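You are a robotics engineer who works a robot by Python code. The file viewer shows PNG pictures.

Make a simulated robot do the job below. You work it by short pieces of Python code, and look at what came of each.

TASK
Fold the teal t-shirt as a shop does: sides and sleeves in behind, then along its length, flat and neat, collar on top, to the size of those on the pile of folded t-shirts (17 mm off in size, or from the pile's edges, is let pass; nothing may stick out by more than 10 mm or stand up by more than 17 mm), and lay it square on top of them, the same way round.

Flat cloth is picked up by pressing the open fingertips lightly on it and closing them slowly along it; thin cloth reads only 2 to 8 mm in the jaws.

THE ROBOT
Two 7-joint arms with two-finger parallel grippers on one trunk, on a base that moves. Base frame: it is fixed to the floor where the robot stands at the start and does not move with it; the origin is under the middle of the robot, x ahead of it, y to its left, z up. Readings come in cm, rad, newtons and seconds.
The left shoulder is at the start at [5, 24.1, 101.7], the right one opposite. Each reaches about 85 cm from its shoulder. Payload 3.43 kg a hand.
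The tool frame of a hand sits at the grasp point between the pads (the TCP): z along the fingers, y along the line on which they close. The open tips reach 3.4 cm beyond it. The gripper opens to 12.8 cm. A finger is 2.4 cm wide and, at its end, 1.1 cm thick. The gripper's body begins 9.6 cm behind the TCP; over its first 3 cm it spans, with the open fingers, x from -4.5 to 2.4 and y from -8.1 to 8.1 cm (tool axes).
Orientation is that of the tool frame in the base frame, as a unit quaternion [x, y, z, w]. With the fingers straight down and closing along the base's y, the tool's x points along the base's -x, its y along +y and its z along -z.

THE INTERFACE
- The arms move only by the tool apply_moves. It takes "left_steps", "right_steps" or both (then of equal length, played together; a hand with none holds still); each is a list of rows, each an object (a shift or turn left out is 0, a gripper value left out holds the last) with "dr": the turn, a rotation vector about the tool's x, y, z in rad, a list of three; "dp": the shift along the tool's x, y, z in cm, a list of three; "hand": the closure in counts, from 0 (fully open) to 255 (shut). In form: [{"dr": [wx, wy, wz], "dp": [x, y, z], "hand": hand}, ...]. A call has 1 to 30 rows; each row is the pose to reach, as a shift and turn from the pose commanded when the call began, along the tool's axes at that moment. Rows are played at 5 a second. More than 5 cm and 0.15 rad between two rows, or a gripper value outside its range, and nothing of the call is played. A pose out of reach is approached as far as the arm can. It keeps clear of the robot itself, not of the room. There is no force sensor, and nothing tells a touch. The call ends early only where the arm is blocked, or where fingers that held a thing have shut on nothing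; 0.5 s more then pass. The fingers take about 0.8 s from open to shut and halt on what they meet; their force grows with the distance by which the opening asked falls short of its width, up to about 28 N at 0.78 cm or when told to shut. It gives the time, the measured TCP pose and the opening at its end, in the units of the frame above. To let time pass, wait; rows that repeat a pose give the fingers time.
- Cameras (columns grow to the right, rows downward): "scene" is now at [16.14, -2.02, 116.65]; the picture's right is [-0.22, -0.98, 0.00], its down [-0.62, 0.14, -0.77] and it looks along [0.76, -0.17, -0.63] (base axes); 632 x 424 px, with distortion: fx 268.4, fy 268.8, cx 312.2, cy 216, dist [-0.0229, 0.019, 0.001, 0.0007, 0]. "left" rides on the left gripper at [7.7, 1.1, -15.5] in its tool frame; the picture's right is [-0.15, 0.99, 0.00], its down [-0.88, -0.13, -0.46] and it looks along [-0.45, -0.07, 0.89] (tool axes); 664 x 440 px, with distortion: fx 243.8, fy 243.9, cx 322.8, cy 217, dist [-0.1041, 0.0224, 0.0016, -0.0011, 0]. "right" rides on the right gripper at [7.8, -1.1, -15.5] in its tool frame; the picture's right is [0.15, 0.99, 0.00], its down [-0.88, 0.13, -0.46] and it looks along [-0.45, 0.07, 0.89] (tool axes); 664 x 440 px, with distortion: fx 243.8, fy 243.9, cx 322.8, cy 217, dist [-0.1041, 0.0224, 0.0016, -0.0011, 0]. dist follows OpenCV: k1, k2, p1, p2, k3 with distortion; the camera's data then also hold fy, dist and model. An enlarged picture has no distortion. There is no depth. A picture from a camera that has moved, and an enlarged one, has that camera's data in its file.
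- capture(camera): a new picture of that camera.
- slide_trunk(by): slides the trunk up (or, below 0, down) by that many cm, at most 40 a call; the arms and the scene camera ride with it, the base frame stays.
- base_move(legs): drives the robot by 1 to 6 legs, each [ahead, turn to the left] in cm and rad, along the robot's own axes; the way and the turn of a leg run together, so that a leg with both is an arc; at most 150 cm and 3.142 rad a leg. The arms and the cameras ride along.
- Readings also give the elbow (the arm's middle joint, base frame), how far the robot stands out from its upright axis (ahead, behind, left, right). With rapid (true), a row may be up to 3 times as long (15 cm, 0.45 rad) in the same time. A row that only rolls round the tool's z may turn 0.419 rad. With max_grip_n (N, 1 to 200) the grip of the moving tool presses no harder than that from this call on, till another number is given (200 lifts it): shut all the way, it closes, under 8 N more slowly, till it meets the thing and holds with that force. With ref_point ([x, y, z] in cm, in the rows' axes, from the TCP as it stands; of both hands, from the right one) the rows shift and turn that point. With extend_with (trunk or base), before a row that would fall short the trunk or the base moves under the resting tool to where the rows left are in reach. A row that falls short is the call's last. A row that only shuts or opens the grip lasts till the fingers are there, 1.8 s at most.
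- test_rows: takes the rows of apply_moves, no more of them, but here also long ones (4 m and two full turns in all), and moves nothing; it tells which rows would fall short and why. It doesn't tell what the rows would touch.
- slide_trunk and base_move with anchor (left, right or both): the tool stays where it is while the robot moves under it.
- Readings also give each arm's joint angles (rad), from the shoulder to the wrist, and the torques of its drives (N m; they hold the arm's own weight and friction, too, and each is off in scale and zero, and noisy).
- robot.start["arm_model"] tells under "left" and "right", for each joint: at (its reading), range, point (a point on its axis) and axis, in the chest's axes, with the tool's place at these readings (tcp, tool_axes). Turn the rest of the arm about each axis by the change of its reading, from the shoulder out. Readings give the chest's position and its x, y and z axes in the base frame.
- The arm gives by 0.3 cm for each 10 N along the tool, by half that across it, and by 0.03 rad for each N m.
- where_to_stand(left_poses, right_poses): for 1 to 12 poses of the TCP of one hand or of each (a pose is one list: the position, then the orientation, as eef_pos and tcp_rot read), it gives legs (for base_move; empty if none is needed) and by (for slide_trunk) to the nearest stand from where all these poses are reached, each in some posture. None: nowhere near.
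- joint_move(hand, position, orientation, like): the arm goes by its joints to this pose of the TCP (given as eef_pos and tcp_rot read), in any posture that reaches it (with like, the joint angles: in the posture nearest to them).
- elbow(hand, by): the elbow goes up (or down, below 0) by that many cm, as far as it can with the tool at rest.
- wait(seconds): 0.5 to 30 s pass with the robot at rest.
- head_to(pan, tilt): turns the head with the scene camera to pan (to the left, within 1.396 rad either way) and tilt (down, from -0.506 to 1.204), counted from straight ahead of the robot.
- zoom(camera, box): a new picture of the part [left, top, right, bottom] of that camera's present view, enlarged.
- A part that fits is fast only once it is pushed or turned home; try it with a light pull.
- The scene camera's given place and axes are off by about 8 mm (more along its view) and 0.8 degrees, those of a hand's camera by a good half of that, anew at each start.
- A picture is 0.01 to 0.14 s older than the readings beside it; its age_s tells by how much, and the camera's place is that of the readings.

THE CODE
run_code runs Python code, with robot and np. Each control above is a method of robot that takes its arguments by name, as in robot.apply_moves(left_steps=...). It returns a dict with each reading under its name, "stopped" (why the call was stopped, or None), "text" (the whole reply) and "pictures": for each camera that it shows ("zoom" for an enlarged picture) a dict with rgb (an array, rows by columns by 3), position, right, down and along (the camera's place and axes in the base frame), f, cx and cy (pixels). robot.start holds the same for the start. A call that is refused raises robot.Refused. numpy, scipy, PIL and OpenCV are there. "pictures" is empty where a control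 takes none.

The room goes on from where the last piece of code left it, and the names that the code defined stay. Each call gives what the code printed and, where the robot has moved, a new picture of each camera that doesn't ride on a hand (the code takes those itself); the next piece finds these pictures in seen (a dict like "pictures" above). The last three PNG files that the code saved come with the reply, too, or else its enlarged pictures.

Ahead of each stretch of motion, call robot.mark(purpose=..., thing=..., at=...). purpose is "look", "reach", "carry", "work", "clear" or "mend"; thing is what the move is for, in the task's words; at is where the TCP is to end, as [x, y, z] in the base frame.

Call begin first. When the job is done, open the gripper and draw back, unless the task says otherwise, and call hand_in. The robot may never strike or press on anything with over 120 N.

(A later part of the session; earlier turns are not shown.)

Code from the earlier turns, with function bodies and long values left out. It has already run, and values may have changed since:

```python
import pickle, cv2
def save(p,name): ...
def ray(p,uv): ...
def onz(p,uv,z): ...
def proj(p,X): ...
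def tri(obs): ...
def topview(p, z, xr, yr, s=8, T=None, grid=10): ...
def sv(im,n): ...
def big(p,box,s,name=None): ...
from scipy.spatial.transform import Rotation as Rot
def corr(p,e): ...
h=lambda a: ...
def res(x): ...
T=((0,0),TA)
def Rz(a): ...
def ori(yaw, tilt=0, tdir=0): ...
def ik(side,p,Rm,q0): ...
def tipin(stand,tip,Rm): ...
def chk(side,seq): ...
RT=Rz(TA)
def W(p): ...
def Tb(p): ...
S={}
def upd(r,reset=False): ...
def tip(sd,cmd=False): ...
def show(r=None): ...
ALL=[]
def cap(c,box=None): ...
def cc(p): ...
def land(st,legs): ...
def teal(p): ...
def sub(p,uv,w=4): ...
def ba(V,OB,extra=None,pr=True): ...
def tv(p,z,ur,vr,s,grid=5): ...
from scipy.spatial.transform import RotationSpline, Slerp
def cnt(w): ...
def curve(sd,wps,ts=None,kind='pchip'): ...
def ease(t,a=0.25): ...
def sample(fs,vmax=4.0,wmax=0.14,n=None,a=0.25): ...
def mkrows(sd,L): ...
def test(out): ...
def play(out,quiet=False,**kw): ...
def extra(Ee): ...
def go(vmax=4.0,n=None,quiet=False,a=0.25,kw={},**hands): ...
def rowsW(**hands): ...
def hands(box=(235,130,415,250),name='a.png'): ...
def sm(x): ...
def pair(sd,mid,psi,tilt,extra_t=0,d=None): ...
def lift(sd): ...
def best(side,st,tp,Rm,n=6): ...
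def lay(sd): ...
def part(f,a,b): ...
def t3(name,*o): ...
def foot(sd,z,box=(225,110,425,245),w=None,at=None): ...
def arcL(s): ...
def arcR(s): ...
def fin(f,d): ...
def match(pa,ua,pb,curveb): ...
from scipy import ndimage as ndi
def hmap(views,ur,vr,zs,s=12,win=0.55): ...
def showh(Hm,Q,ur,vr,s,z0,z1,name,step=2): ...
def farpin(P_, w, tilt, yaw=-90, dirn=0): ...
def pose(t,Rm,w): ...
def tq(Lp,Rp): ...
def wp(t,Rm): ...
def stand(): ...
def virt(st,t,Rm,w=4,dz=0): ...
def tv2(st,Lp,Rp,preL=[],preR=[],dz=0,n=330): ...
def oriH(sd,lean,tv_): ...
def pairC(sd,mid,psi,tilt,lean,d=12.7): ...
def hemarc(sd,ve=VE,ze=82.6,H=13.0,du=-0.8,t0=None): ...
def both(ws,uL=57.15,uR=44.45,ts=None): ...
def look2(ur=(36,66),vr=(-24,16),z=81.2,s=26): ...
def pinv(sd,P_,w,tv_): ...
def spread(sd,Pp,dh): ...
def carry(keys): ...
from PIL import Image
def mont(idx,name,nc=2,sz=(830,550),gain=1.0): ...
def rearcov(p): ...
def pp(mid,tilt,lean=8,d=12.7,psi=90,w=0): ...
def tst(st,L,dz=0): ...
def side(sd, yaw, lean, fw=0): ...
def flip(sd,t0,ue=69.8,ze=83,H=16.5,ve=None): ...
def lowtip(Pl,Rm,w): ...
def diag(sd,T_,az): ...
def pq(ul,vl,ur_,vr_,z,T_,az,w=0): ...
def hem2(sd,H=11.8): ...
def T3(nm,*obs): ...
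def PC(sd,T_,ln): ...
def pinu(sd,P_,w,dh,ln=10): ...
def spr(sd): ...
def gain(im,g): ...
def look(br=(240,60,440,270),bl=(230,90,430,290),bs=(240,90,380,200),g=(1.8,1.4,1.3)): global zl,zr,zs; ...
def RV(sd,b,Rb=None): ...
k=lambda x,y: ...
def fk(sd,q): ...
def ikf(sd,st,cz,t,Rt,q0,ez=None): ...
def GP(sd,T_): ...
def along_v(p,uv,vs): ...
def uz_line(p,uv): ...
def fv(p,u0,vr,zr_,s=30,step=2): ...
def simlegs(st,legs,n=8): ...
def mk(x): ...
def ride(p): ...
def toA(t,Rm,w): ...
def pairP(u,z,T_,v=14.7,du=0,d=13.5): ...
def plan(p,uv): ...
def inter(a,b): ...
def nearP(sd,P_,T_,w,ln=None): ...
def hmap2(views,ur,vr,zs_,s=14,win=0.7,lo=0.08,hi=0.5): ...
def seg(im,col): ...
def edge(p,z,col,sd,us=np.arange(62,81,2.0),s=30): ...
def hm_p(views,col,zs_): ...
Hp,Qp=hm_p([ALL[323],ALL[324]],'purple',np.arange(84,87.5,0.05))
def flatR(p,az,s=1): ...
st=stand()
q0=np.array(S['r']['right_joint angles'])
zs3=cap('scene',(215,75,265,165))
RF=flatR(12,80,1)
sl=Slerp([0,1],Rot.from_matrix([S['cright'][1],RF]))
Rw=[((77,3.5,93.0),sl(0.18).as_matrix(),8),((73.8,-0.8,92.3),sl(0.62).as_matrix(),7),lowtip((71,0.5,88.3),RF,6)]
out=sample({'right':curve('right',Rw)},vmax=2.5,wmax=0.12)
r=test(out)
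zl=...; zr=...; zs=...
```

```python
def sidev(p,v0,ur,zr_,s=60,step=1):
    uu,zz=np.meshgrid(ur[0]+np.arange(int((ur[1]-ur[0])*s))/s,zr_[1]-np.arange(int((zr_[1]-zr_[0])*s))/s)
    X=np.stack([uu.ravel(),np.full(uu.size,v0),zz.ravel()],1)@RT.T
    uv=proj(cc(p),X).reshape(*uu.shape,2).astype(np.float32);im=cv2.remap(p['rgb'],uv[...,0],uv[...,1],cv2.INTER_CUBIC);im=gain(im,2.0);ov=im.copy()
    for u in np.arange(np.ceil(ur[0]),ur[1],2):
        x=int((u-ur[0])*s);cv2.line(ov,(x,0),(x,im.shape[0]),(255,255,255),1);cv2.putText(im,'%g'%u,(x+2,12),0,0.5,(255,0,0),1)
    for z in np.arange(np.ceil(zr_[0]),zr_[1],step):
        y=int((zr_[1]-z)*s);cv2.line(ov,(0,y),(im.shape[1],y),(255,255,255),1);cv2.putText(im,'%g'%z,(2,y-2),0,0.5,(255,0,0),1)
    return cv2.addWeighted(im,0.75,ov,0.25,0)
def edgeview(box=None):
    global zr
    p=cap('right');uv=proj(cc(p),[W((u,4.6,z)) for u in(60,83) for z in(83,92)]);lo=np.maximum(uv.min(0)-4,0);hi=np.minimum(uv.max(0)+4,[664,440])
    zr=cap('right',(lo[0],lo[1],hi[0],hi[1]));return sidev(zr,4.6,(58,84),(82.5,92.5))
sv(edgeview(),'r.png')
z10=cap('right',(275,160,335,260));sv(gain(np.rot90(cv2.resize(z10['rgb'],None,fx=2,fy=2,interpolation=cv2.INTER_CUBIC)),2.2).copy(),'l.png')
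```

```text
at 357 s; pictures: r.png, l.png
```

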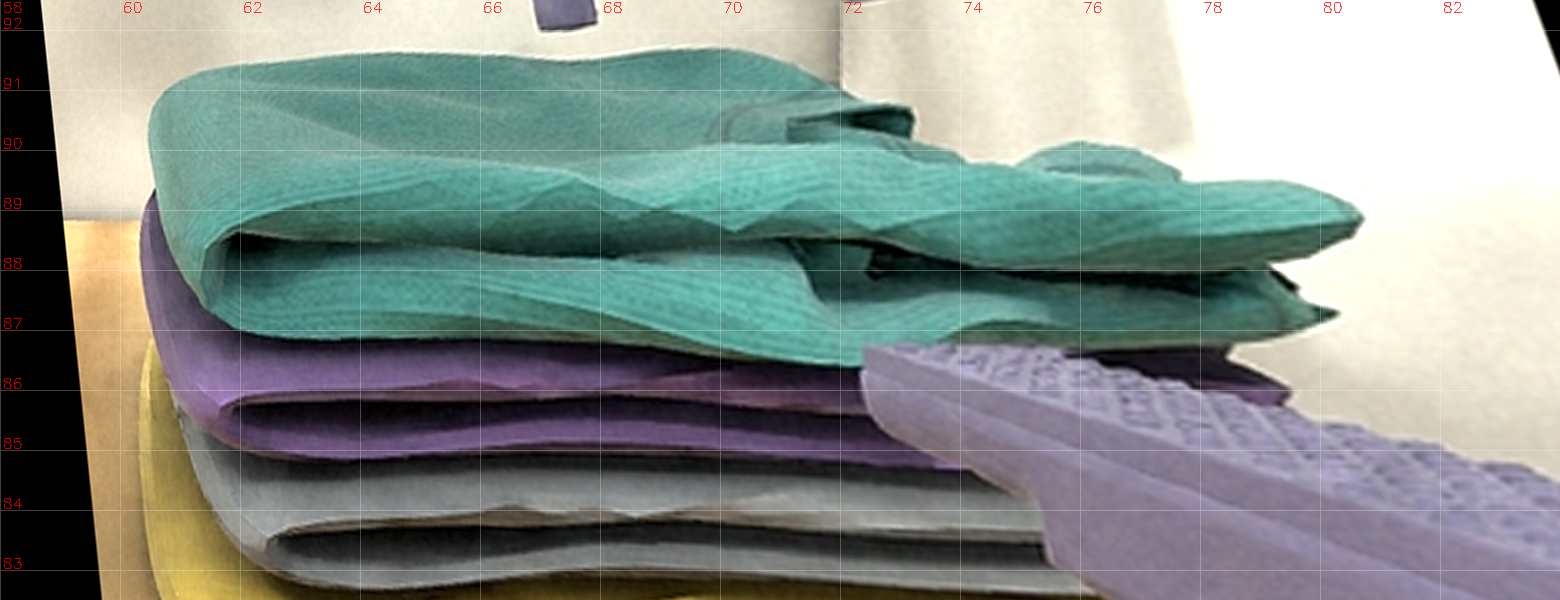

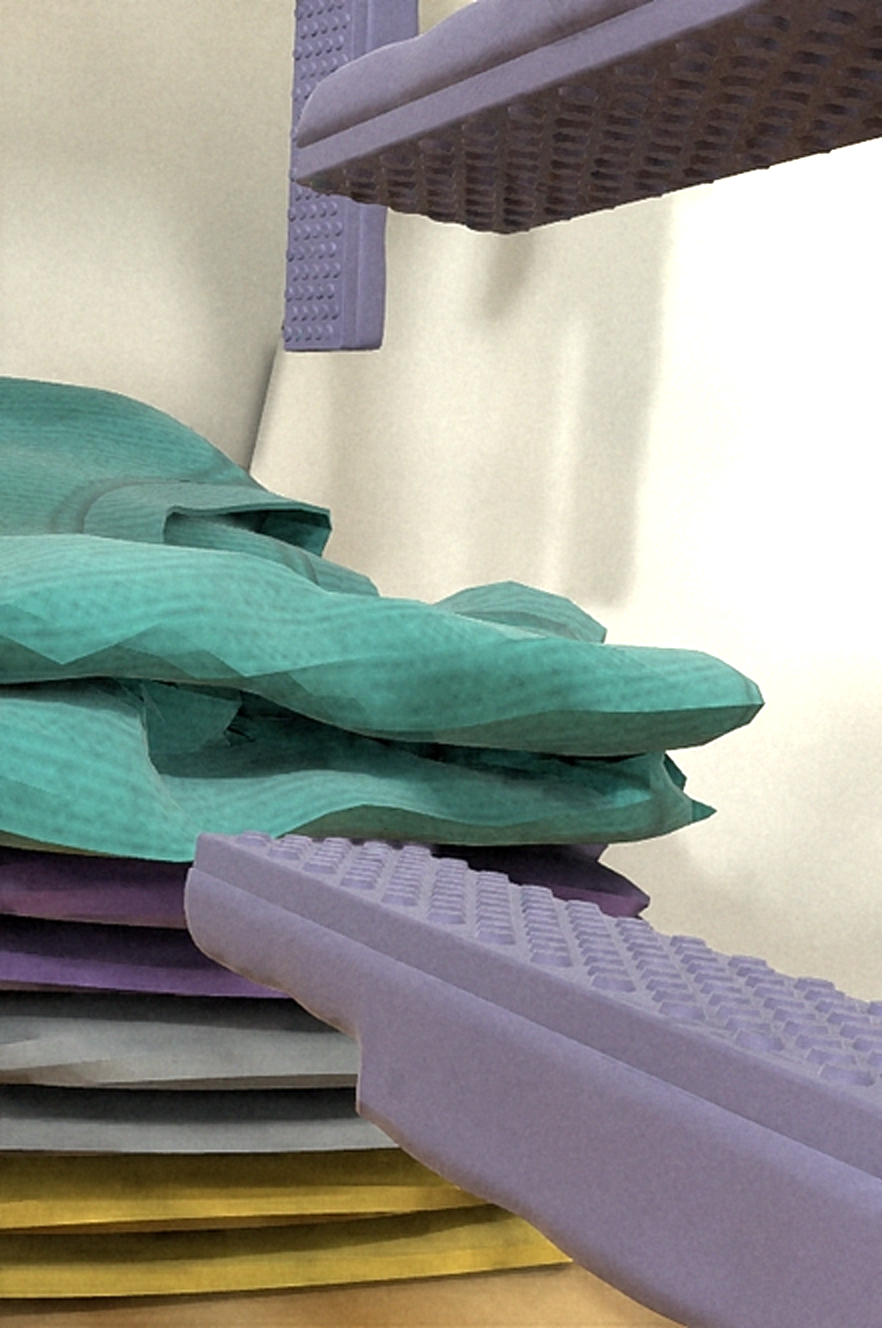

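```python
RF=flatR(10,84,1)
out=sample({'right':curve('right',[lowtip((71.6,3.2,88.15),RF,6),lowtip((71.8,6.0,88.15),RF,6)])},vmax=0.6)
r=test(out)
def rep(top=False):
    global zl,zs
    zl=cap('left',(130,170,430,300));zs=cap('scene',(125,65,285,190))
    sv(edgeview(),'r.png');sv(gain(cv2.resize(zs['rgb'],None,fx=2,fy=2,interpolation=cv2.INTER_CUBIC),1.8),'s.png')
    print('pics',len(ALL)-1,'left edge',edge(zl,87.2,'teal','L'))
    print('right edge from scene z87',edge(zs,87.0,'teal','R'))
print('before',edge(zs,87.0,'teal','R'))
if 'every row' in r['text']:
    robot.mark(purpose='work',thing='right side fold of the teal t-shirt',at=list(W(out['right'][-1][0])))
    play(out);rep()
```

```text
TEST 13 rows: every row is in reach
before [5.07 5.1  4.87 4.53 3.93 3.93 4.4  4.3  4.63 5.  ]
t 359.6 stopped None stand [ 16.06 -11.79] 4.7 chest z 110.95 out [70.0, 28.0, 44.0, 36.0]
  left tip [78.02 21.66 90.82] cmd [78.03 21.6  90.84] w 8.49 elb [ 45.66  28.26 112.  ] q [ 1.59  0.51 -1.32  0.73  1.55 -1.63 -1.43] tq [16.16  0.13  4.63  0.97  0.13  0.15  0.02]
  right tip [71.86  6.48 91.17] cmd [71.85  6.52 91.1 ] w 6.14 elb [ 46.12 -38.72  90.8 ] q [ 0.81  0.21 -0.76  1.29 -1.37  0.84 -2.67] tq [13.79 -2.93  4.03  4.73  0.7  -0.45 -0.01]
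pics 348 left edge [23.47 23.53 23.77 23.93 24.03 24.13 24.17 24.23 24.23 24.  ]
right edge from scene z87 [5.07 5.13 4.93 4.73 4.5  5.8  5.33 4.47 4.7  5.  ]
at 360 s; pictures: scene, r.png, s.png
```

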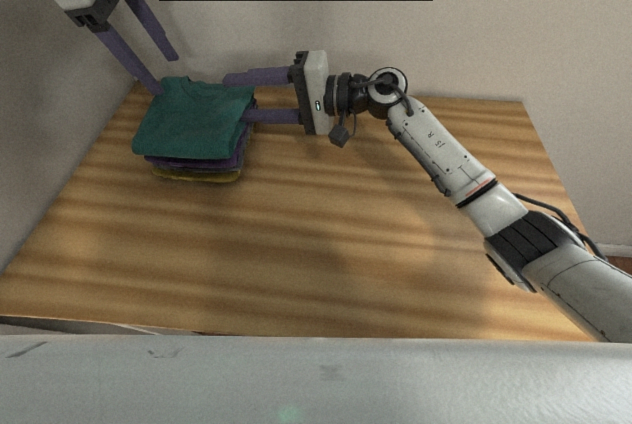

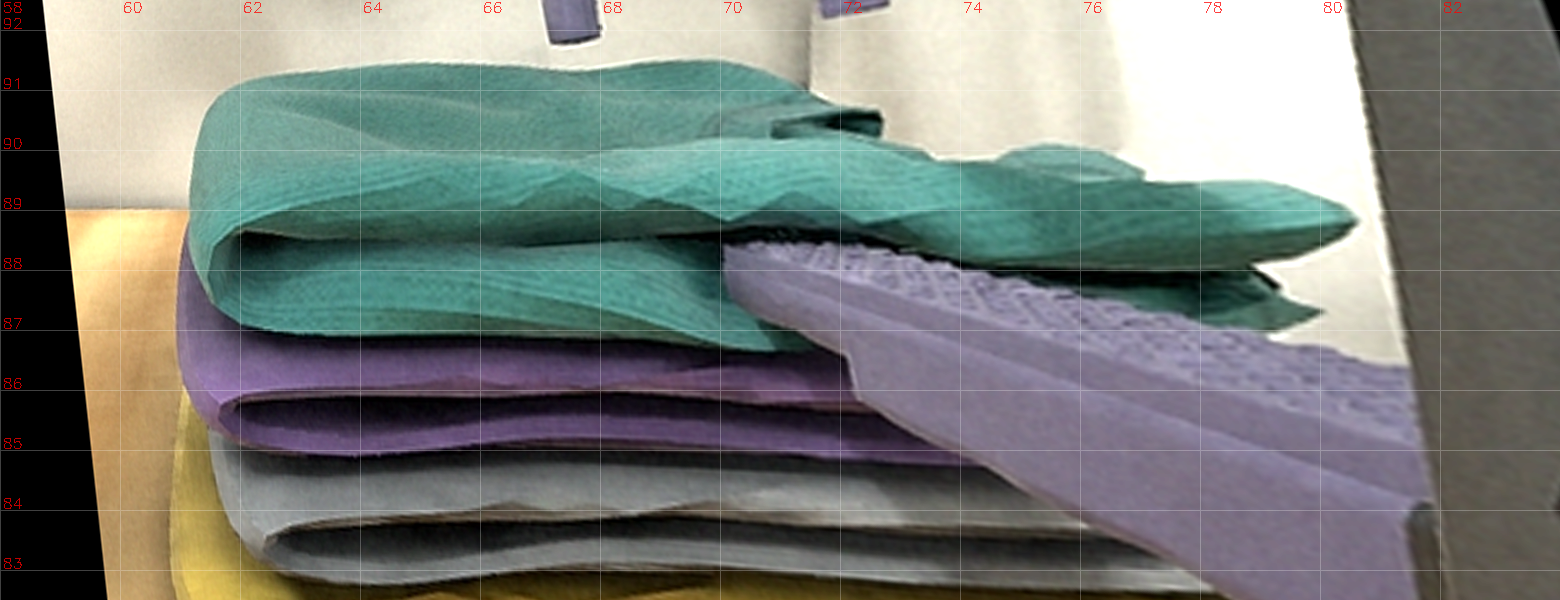

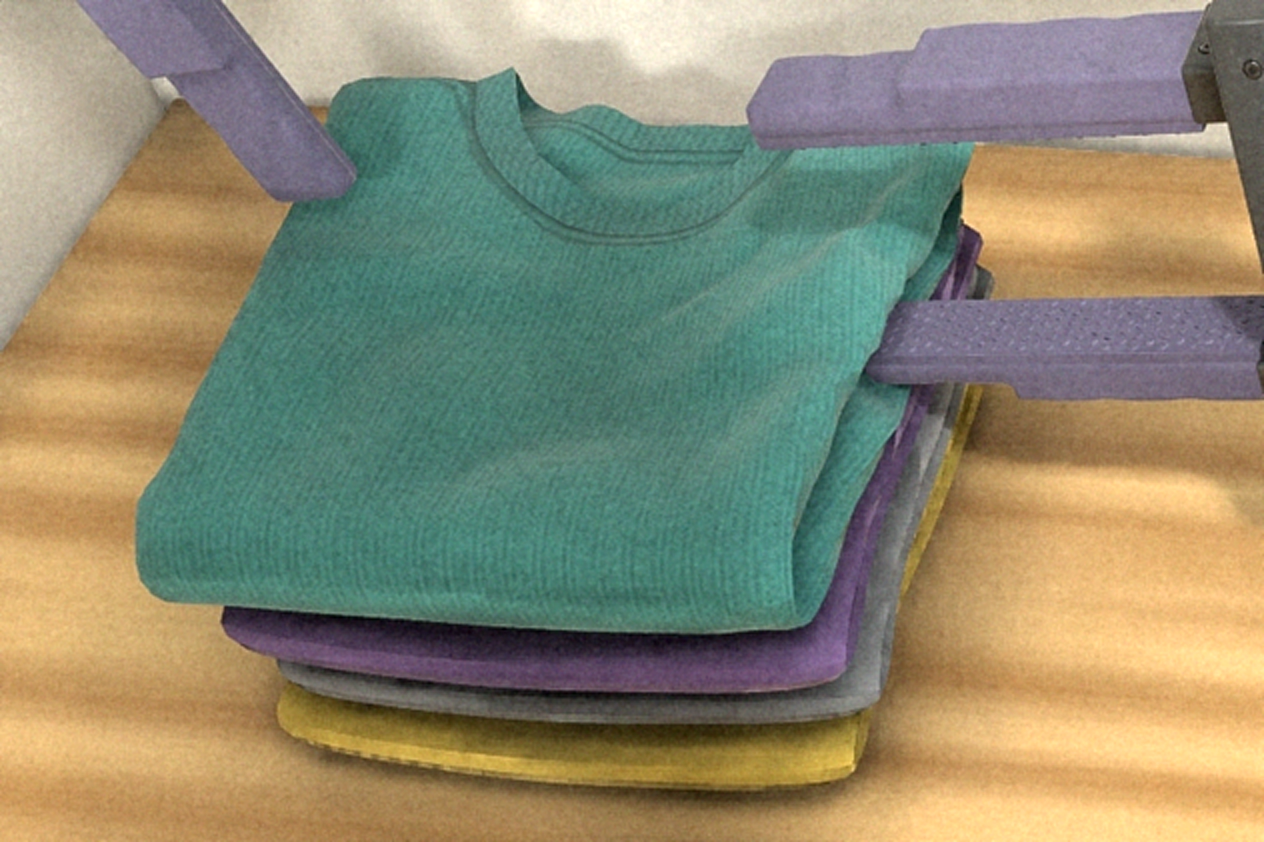

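```python
out=sample({'right':curve('right',[lowtip((72.0,7.6,88.0),RF,6)])},vmax=0.4)
play(out);rep()
```

```text
t 361.2 stopped None stand [ 16.06 -11.79] 4.7 chest z 110.95 out [70.0, 28.0, 44.0, 35.0]
  left tip [78.02 21.66 90.82] cmd [78.03 21.6  90.84] w 8.49 elb [ 45.66  28.26 112.  ] q [ 1.59  0.51 -1.32  0.73  1.55 -1.63 -1.43] tq [16.26  0.13  4.71  1.37  0.14  0.15 -0.02]
  right tip [72.1   8.07 90.97] cmd [72.05  8.12 90.95] w 6.14 elb [ 46.48 -37.35  91.  ] q [ 0.82  0.16 -0.77  1.24 -1.38  0.82 -2.68] tq [13.88 -3.75  4.18  4.47  0.72 -0.42 -0.03]
pics 352 left edge [23.5  23.53 23.77 23.97 24.03 24.17 24.17 24.23 24.27 24.03]
right edge from scene z87 [5.3  5.37 5.5  5.6  6.03 6.2  6.1  5.1  4.93 5.03]
at 361 s; pictures: scene, r.png, s.png
```

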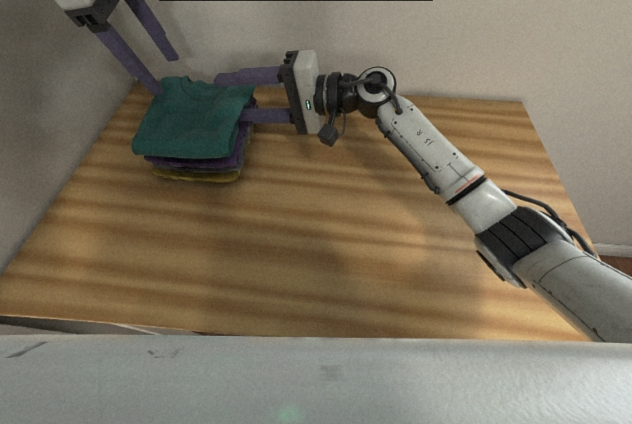

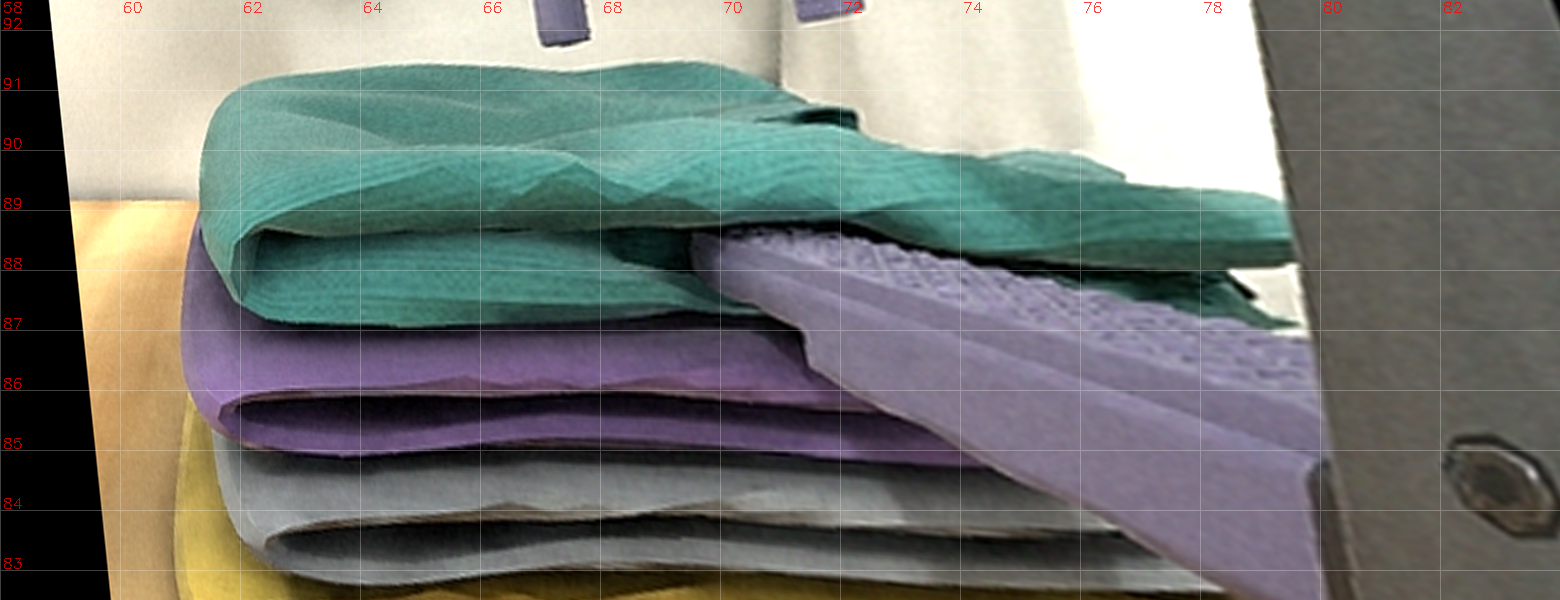

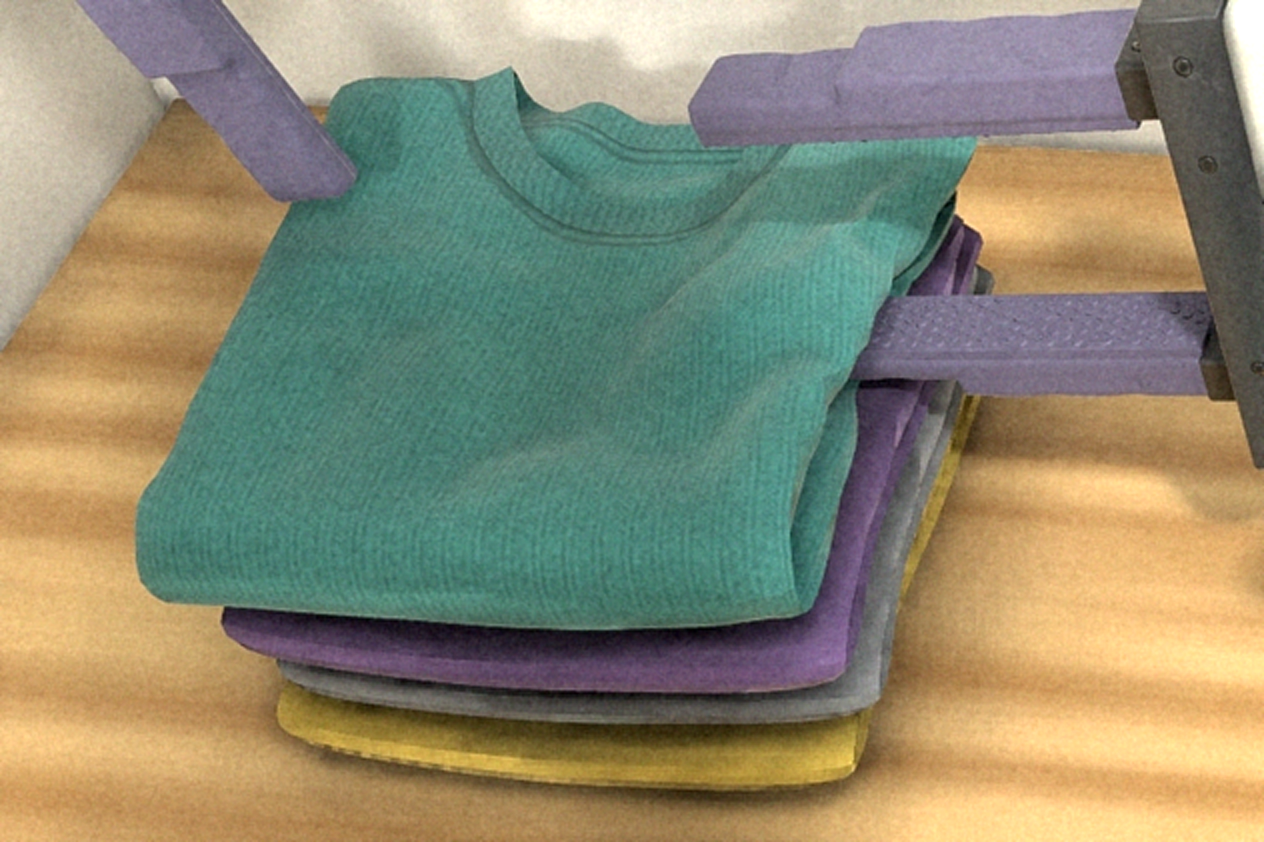

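```python
Rw=[lowtip((72.0,7.6,88.7),flatR(24,84),6),lowtip((72.0,7.2,89.15),flatR(38,84),6),lowtip((72.0,5.0,89.15),flatR(38,84),6),lowtip((73.0,3.0,89.15),flatR(30,82),6),lowtip((77.5,2.3,89.1),flatR(12,78),6)]
out=sample({'right':curve('right',Rw,[0.2,0.38,0.56,0.74,1])},vmax=1.2,wmax=0.09,a=0.12)
r=test(out)
if 'every row' in r['text']:
    play(out);rep()
```

```text
TEST 19 rows: every row is in reach
t 366.9 stopped None stand [ 16.06 -11.79] 4.7 chest z 110.95 out [70.0, 28.0, 44.0, 38.0]
  left tip [78.02 21.66 90.82] cmd [78.03 21.6  90.84] w 8.49 elb [ 45.66  28.26 112.  ] q [ 1.59  0.51 -1.32  0.73  1.55 -1.63 -1.43] tq [16.5  -0.26  4.56  0.83  0.1   0.11  0.02]
  right tip [77.7   2.9  92.06] cmd [77.63  2.91 92.03] w 6.17 elb [ 47.67 -39.69  92.9 ] q [ 0.89  0.24 -0.75  1.19 -1.37  0.82 -2.63] tq [14.91 -2.41  4.63  4.32  0.69 -0.52  0.02]
pics 356 left edge [23.47 23.5  23.77 23.93 24.07 24.13 24.17 24.27 24.27 24.  ]
right edge from scene z87 [5.2  5.33 5.37 5.37 5.67 5.53 5.37 4.83 4.67 4.77]
at 367 s; pictures: scene, r.png, s.png
```

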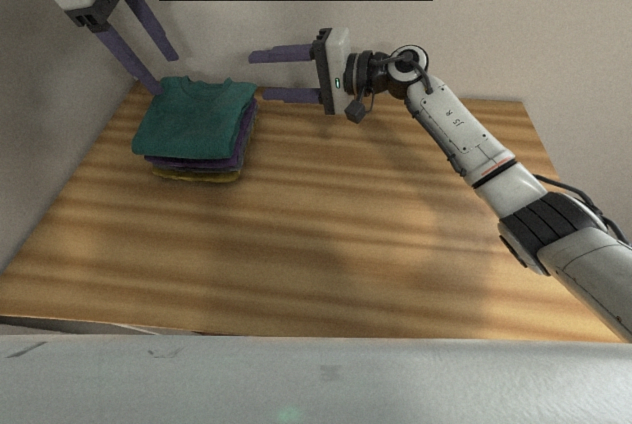

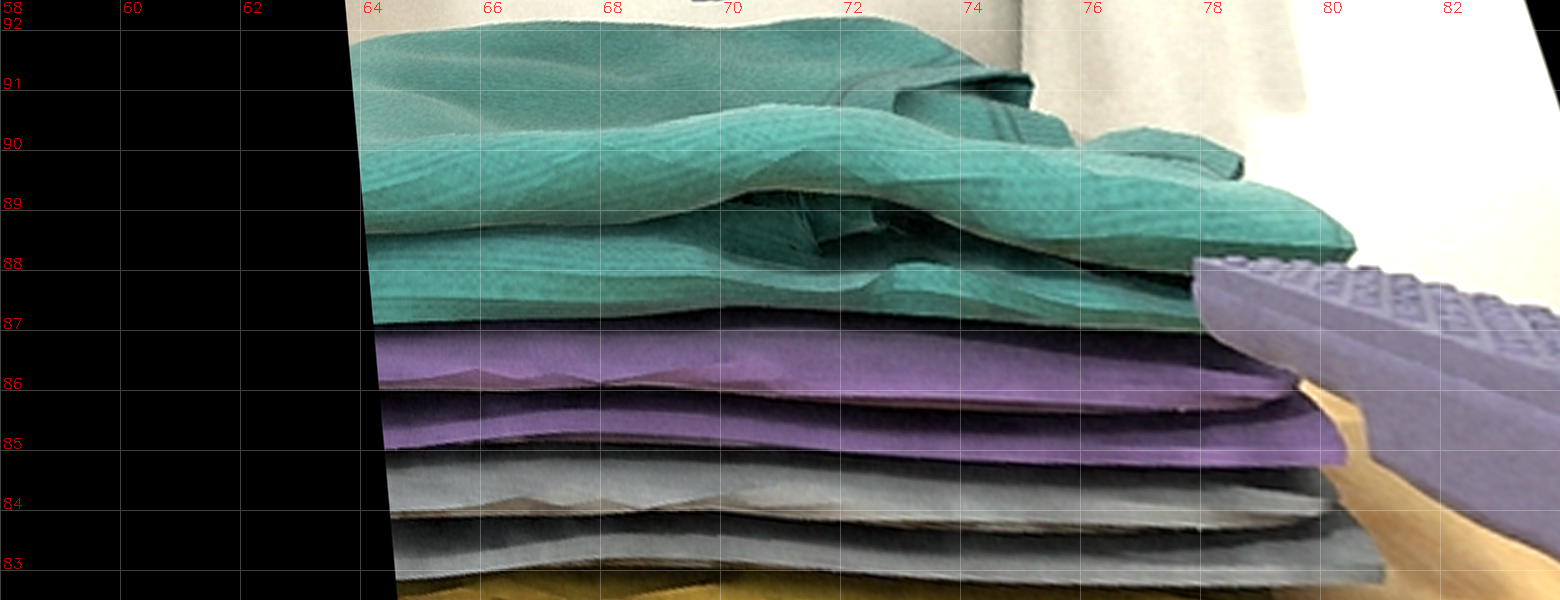

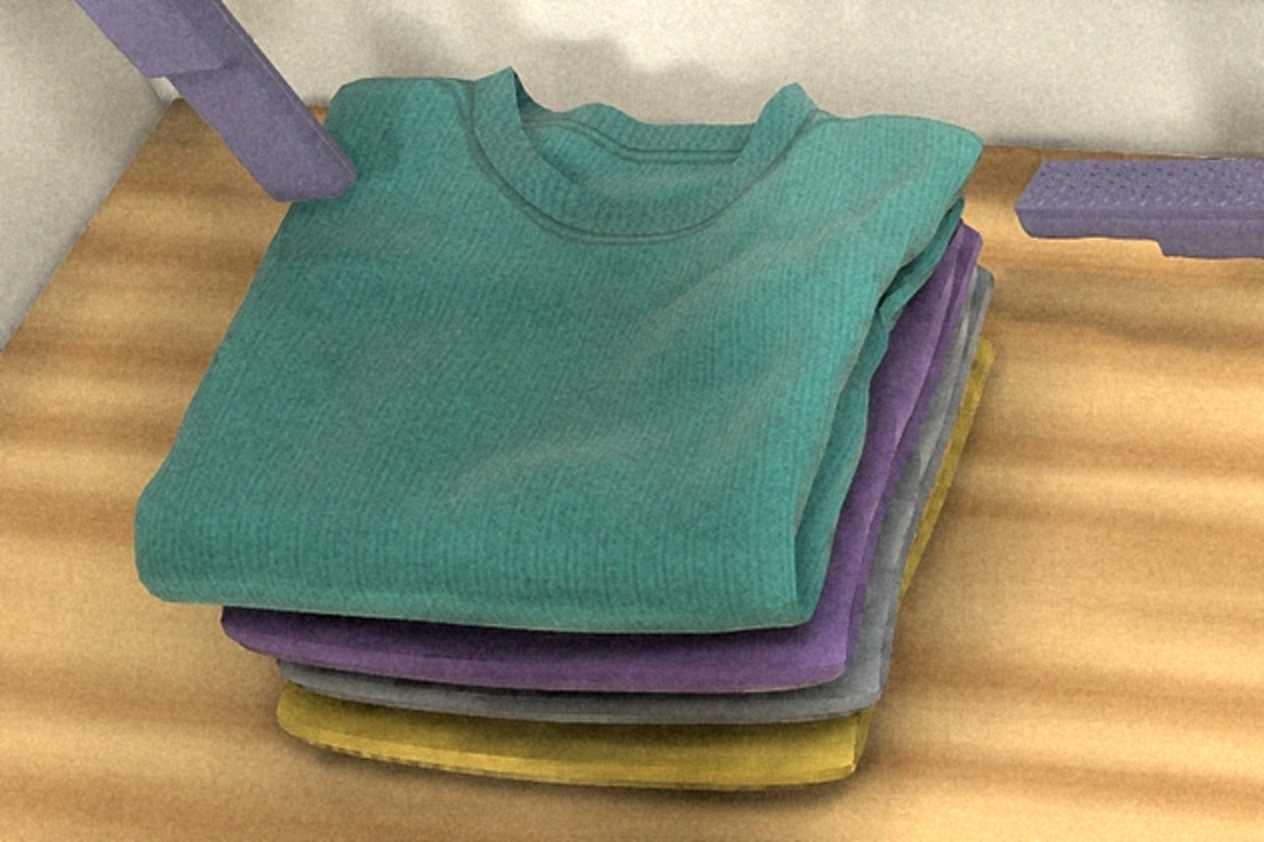

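```python
RF=flatR(10,80,1)
out=sample({'right':curve('right',[lowtip((77.9,3.8,88.95),RF,6),lowtip((78.0,6.2,88.95),RF,6)])},vmax=0.5)
r=test(out)
if 'every row' in r['text']:
    robot.mark(purpose='work',thing='right shoulder of the teal t-shirt',at=list(W(out['right'][-1][0])))
    play(out);rep();sv(gain(tv(zl,88.3,(57,86),(1,27),28,2),1.8),'l.png')
```

```text
TEST 14 rows: every row is in reach
t 370.0 stopped None stand [ 16.06 -11.79] 4.7 chest z 110.95 out [70.0, 28.0, 44.0, 34.0]
  left tip [78.02 21.66 90.81] cmd [78.03 21.6  90.84] w 8.49 elb [ 45.66  28.26 112.  ] q [ 1.59  0.51 -1.32  0.73  1.55 -1.63 -1.43] tq [16.23  0.07  4.7   0.89  0.12  0.17  0.01]
  right tip [78.1   6.71 91.94] cmd [78.09  6.71 91.9 ] w 6.17 elb [ 48.44 -35.79  93.5 ] q [ 0.93  0.12 -0.73  1.02 -1.32  0.84 -2.77] tq [15.33 -3.63  3.81  4.68  0.8  -0.3   0.03]
pics 360 left edge [23.47 23.53 23.77 23.93 24.07 24.17 24.17 24.23 24.27 24.03]
right edge from scene z87 [5.23 5.33 5.37 5.4  5.67 5.57 5.33 4.93 6.47 6.9 ]
at 370 s; pictures: scene, r.png, s.png, l.png
```

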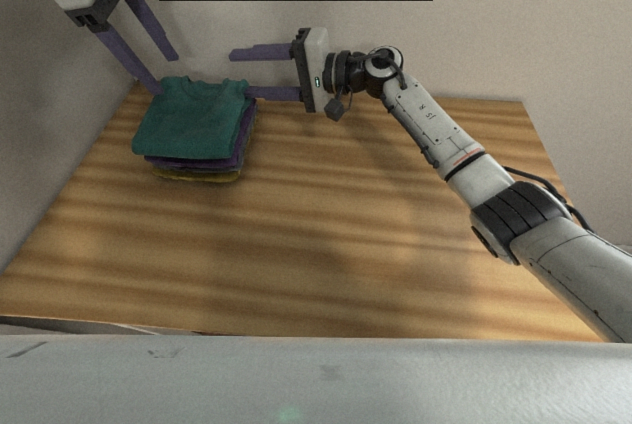

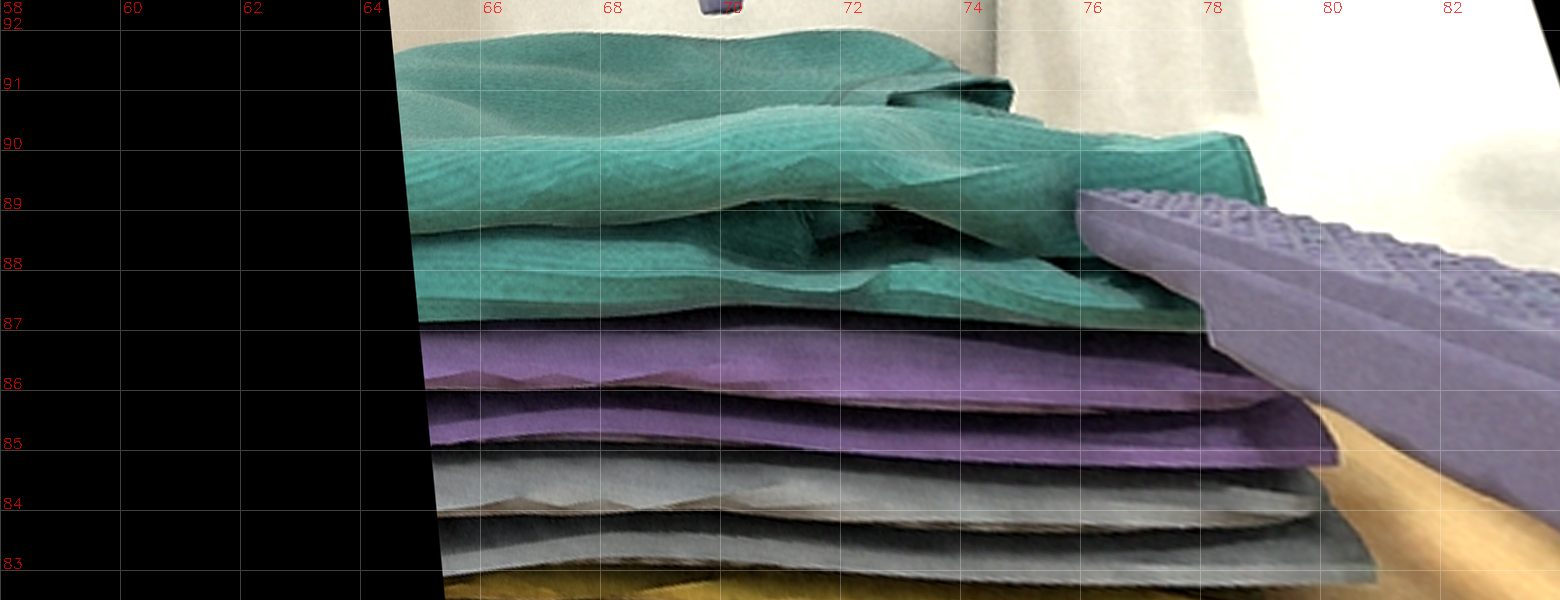

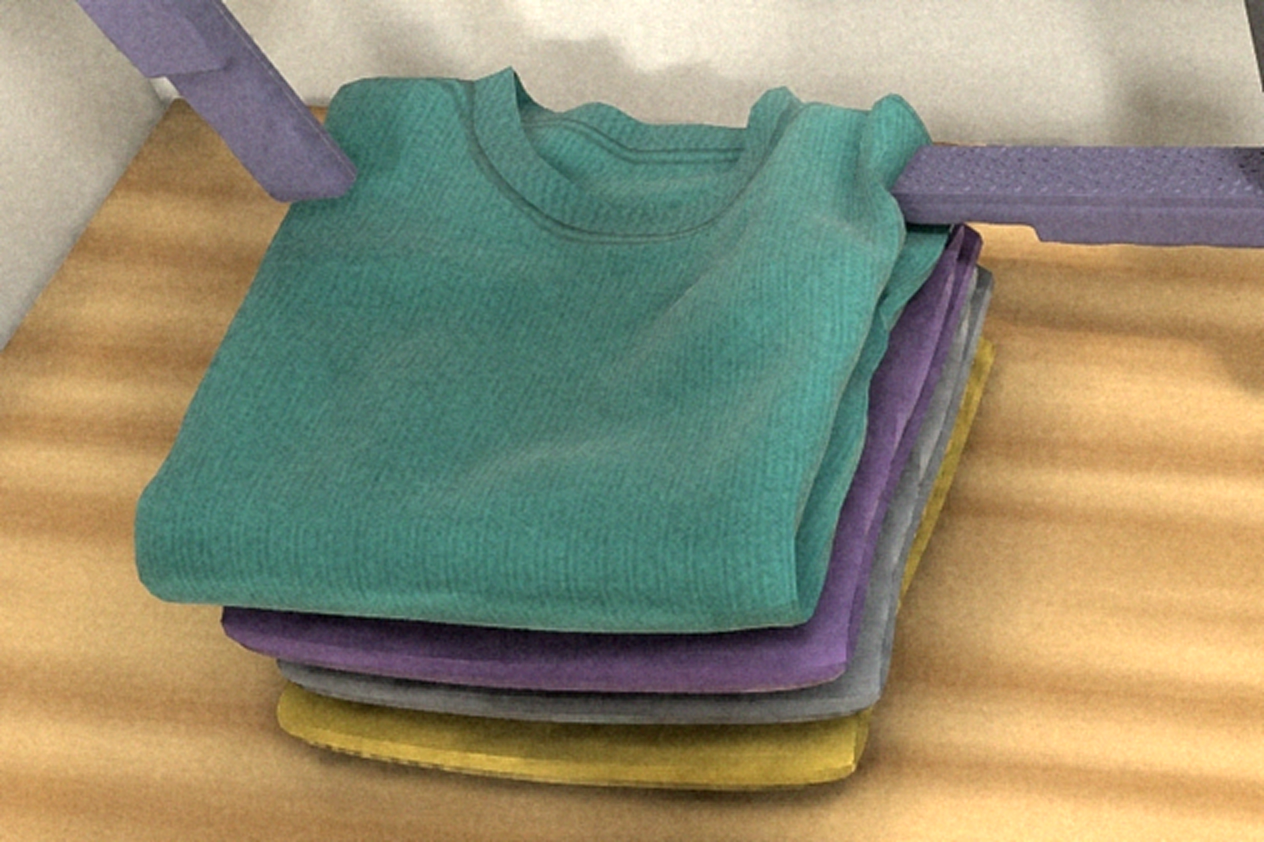

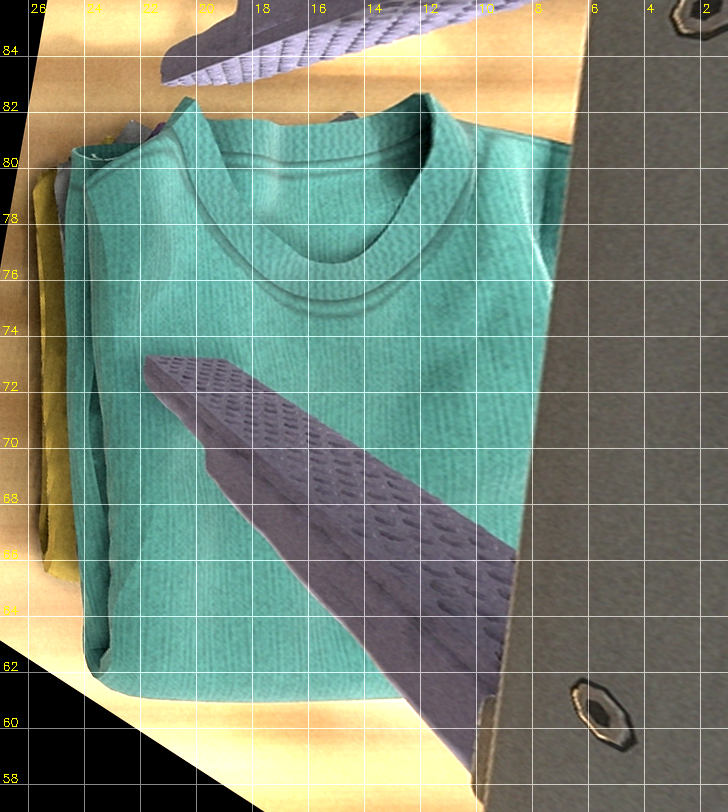

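```python
out=sample({'right':curve('right',[lowtip((78.05,6.6,88.45),RF,6),lowtip((78.1,7.4,88.2),RF,6)])},vmax=0.4)
play(out,quiet=True)
za=cap('scene',(125,65,285,190));sv(gain(cv2.resize(za['rgb'],None,fx=2,fy=2,interpolation=cv2.INTER_CUBIC),1.8),'l.png')
Rw=[lowtip((78.1,7.4,88.6),flatR(24,78),6),lowtip((78.0,7.0,88.95),flatR(40,76),6),lowtip((77.8,5.0,88.9),flatR(40,76),6),lowtip((77.0,2.8,89.0),flatR(40,76),6)]
out=sample({'right':curve('right',Rw,[0.28,0.52,0.78,1])},vmax=1.2,wmax=0.09,a=0.12)
r=test(out)
if 'every row' in r['text']:
    play(out);rep()
```

```text
TEST 15 rows: every row is in reach
t 374.7 stopped None stand [ 16.07 -11.78] 4.7 chest z 110.95 out [70.0, 28.0, 44.0, 35.0]
  left tip [78.02 21.66 90.81] cmd [78.03 21.6  90.84] w 8.49 elb [ 45.66  28.26 112.  ] q [ 1.59  0.51 -1.32  0.73  1.55 -1.63 -1.43] tq [16.41 -0.04  4.51  1.44  0.11  0.15 -0.03]
  right tip [77.5   4.65 91.34] cmd [77.47  4.67 91.3 ] w 6.17 elb [ 52.6  -36.99 102.5 ] q [ 1.26  0.18 -1.07  1.12 -1.66  1.03 -2.08] tq [15.   -2.4   5.95  2.26  0.49 -0.54 -0.06]
pics 365 left edge [23.5  23.53 23.77 23.97 24.07 24.17 24.2  24.27 24.27 24.03]
right edge from scene z87 [5.2  5.33 5.33 5.33 5.6  5.43 5.43 4.97 5.   5.2 ]
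at 375 s; pictures: scene, l.png, r.png, s.png
```

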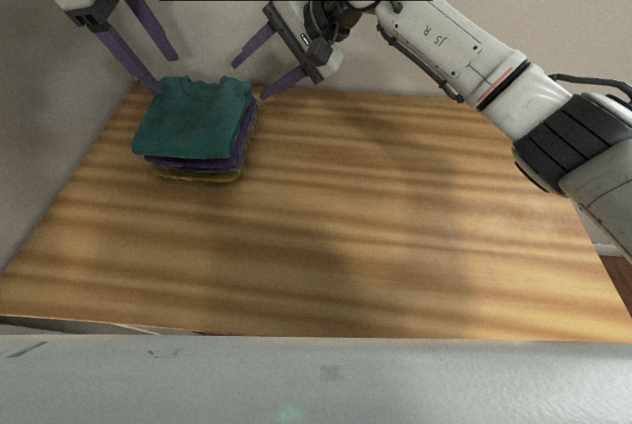

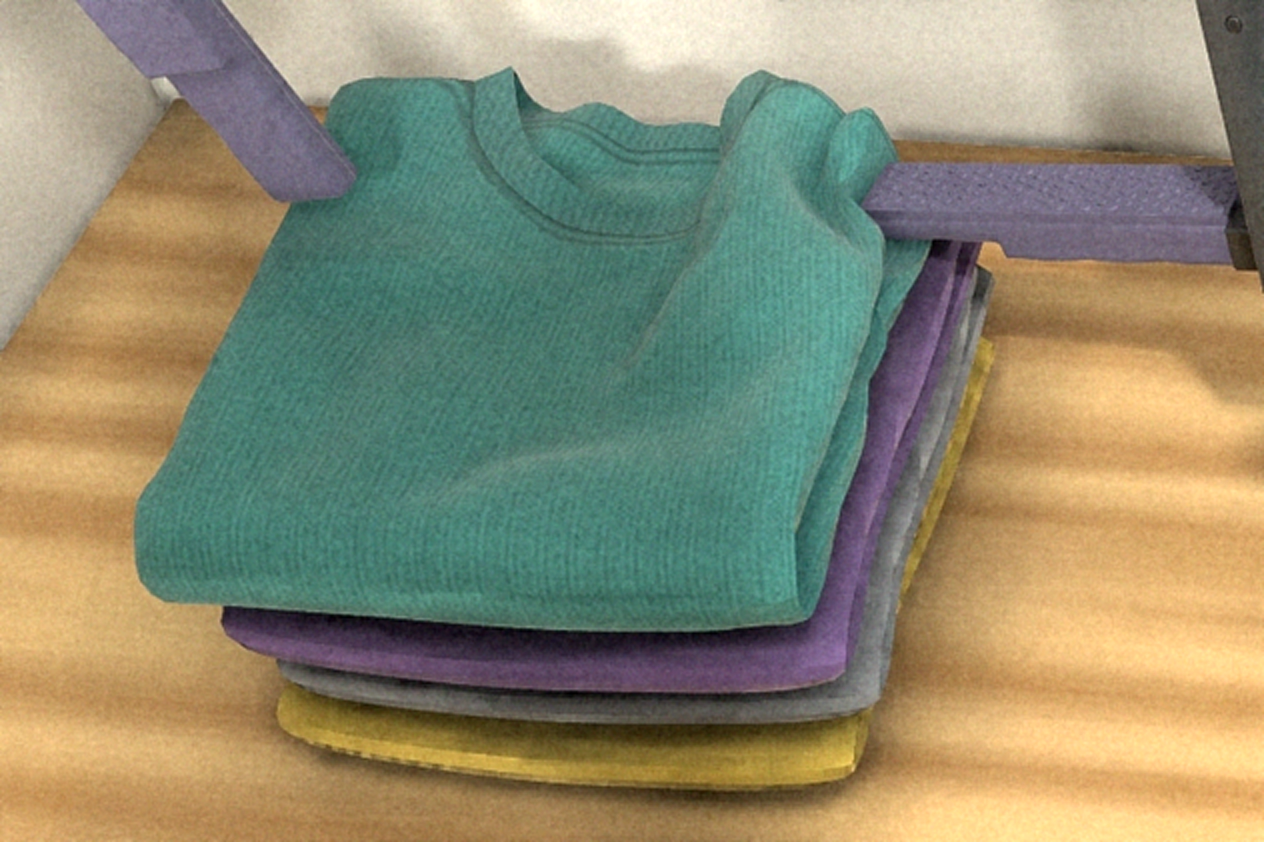

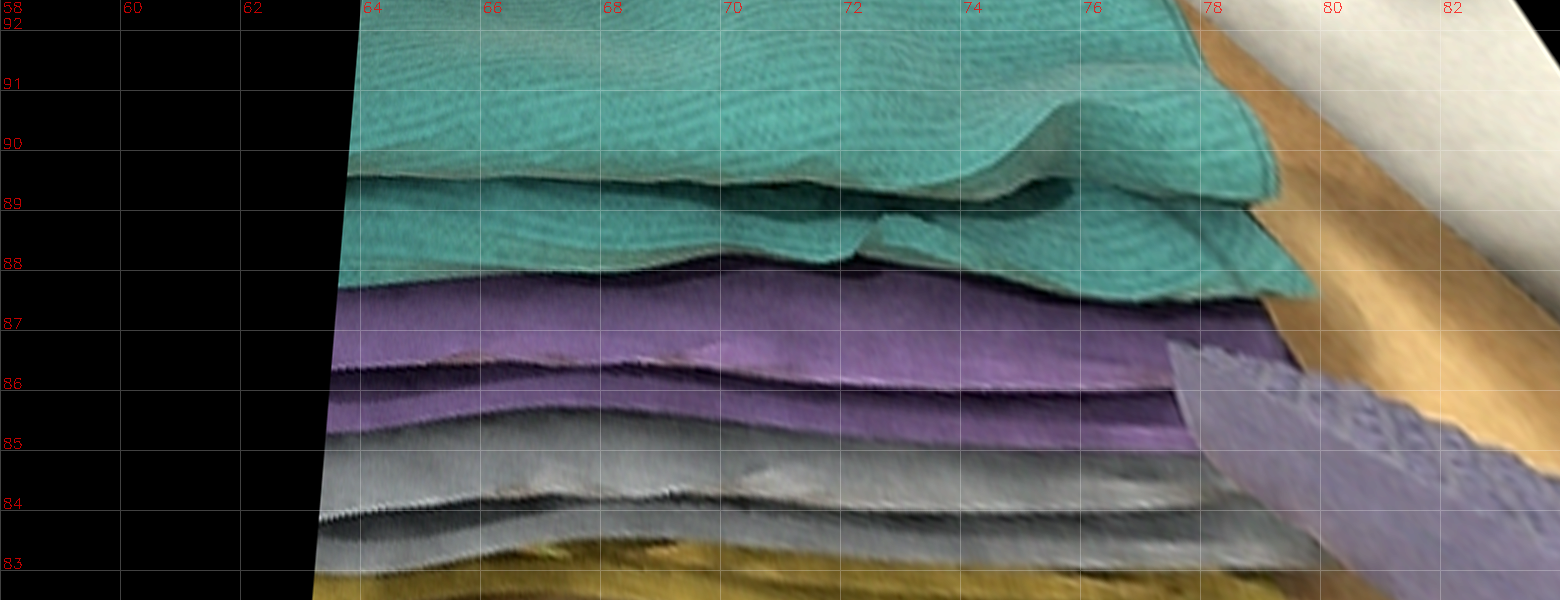

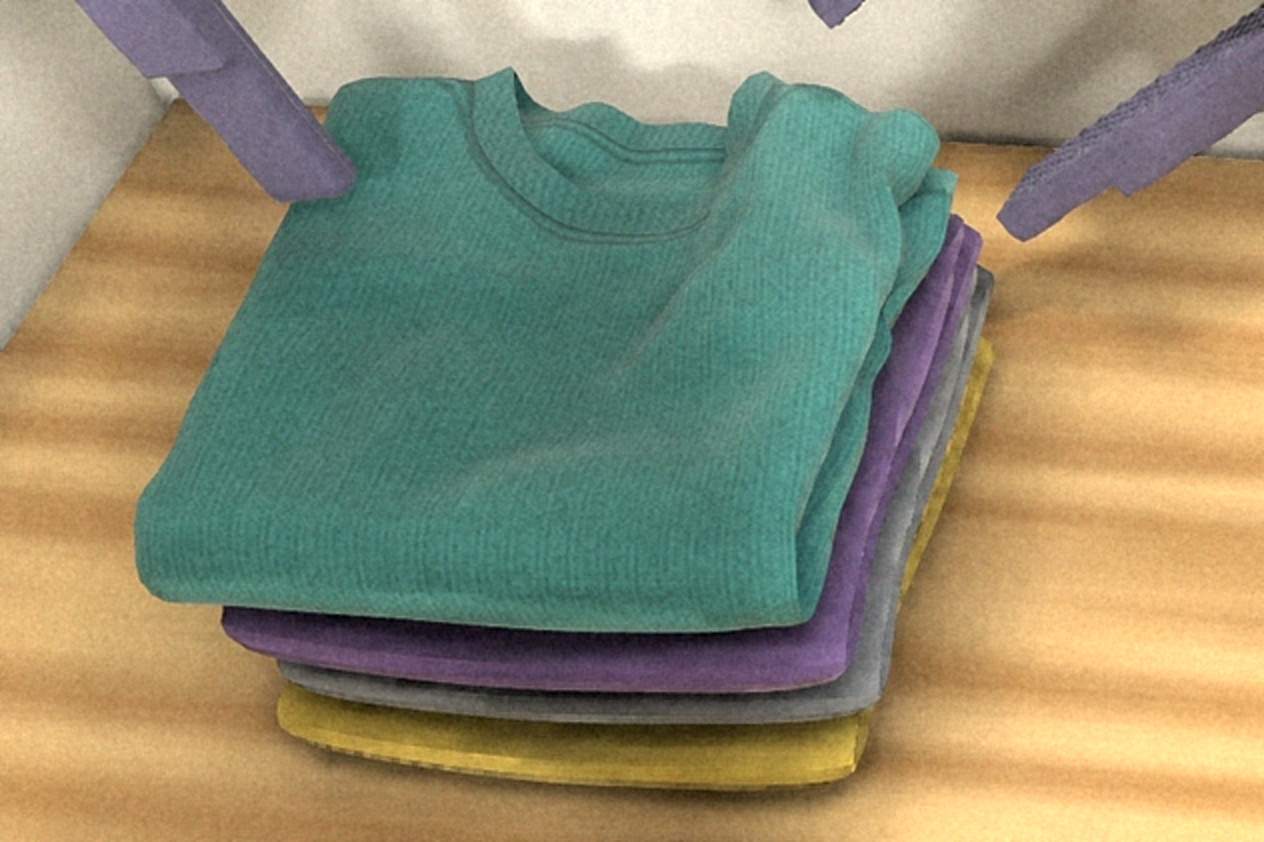

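```python
def boxfor(cam,pts,m=4):
    p=cap(cam);uv=proj(cc(p),[W(x) for x in pts]);H_,W_=p['rgb'].shape[:2];lo=np.maximum(uv.min(0)-m,0);hi=np.minimum(uv.max(0)+m,[W_,H_]);return cap(cam,(lo[0],lo[1],hi[0],hi[1]))
PK=[(u,v,z) for u in(60,83.5) for v in(3.5,25) for z in(86,90.5)]
def survey(pairs=('sr','lr')):
    global zr,zl,zs
    zr=boxfor('right',PK);zl=boxfor('left',PK);zs=boxfor('scene',PK);D_={'s':zs,'l':zl,'r':zr};ims=[]
    for pr in pairs:
        kw=dict(lo=0.12,hi=0.7,win=0.7) if 's' in pr else dict(lo=0.1,hi=0.55,win=0.65)
        Hm,Q=hmap2([D_[c] for c in pr],(58,84),(2,26),np.arange(86.8,91.2,0.05),**kw);showh(Hm,Q+0.1,(58,84),(2,26),14,86.35,90.85,'t.png');ims.append(np.array(Image.open('t.png')))
    import os;os.remove('t.png')
    sv(np.hstack(ims),'l.png');sv(gain(cv2.resize(zr['rgb'],None,fx=2,fy=2,interpolation=cv2.INTER_CUBIC),1.8),'r.png');sv(gain(cv2.resize(zs['rgb'],None,fx=2,fy=2,interpolation=cv2.INTER_CUBIC),1.8),'s.png')
    print('pics',[i for i,p in enumerate(ALL) if p is zr or p is zl or p is zs],Tb(zr['position']).round(1),Tb(zl['position']).round(1))
survey()
```

```text
pics [367, 369, 371] [ 66.4  -8.4 102.6] [ 77.4  32.7 108.1]
at 375 s; pictures: l.png, r.png, s.png
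```

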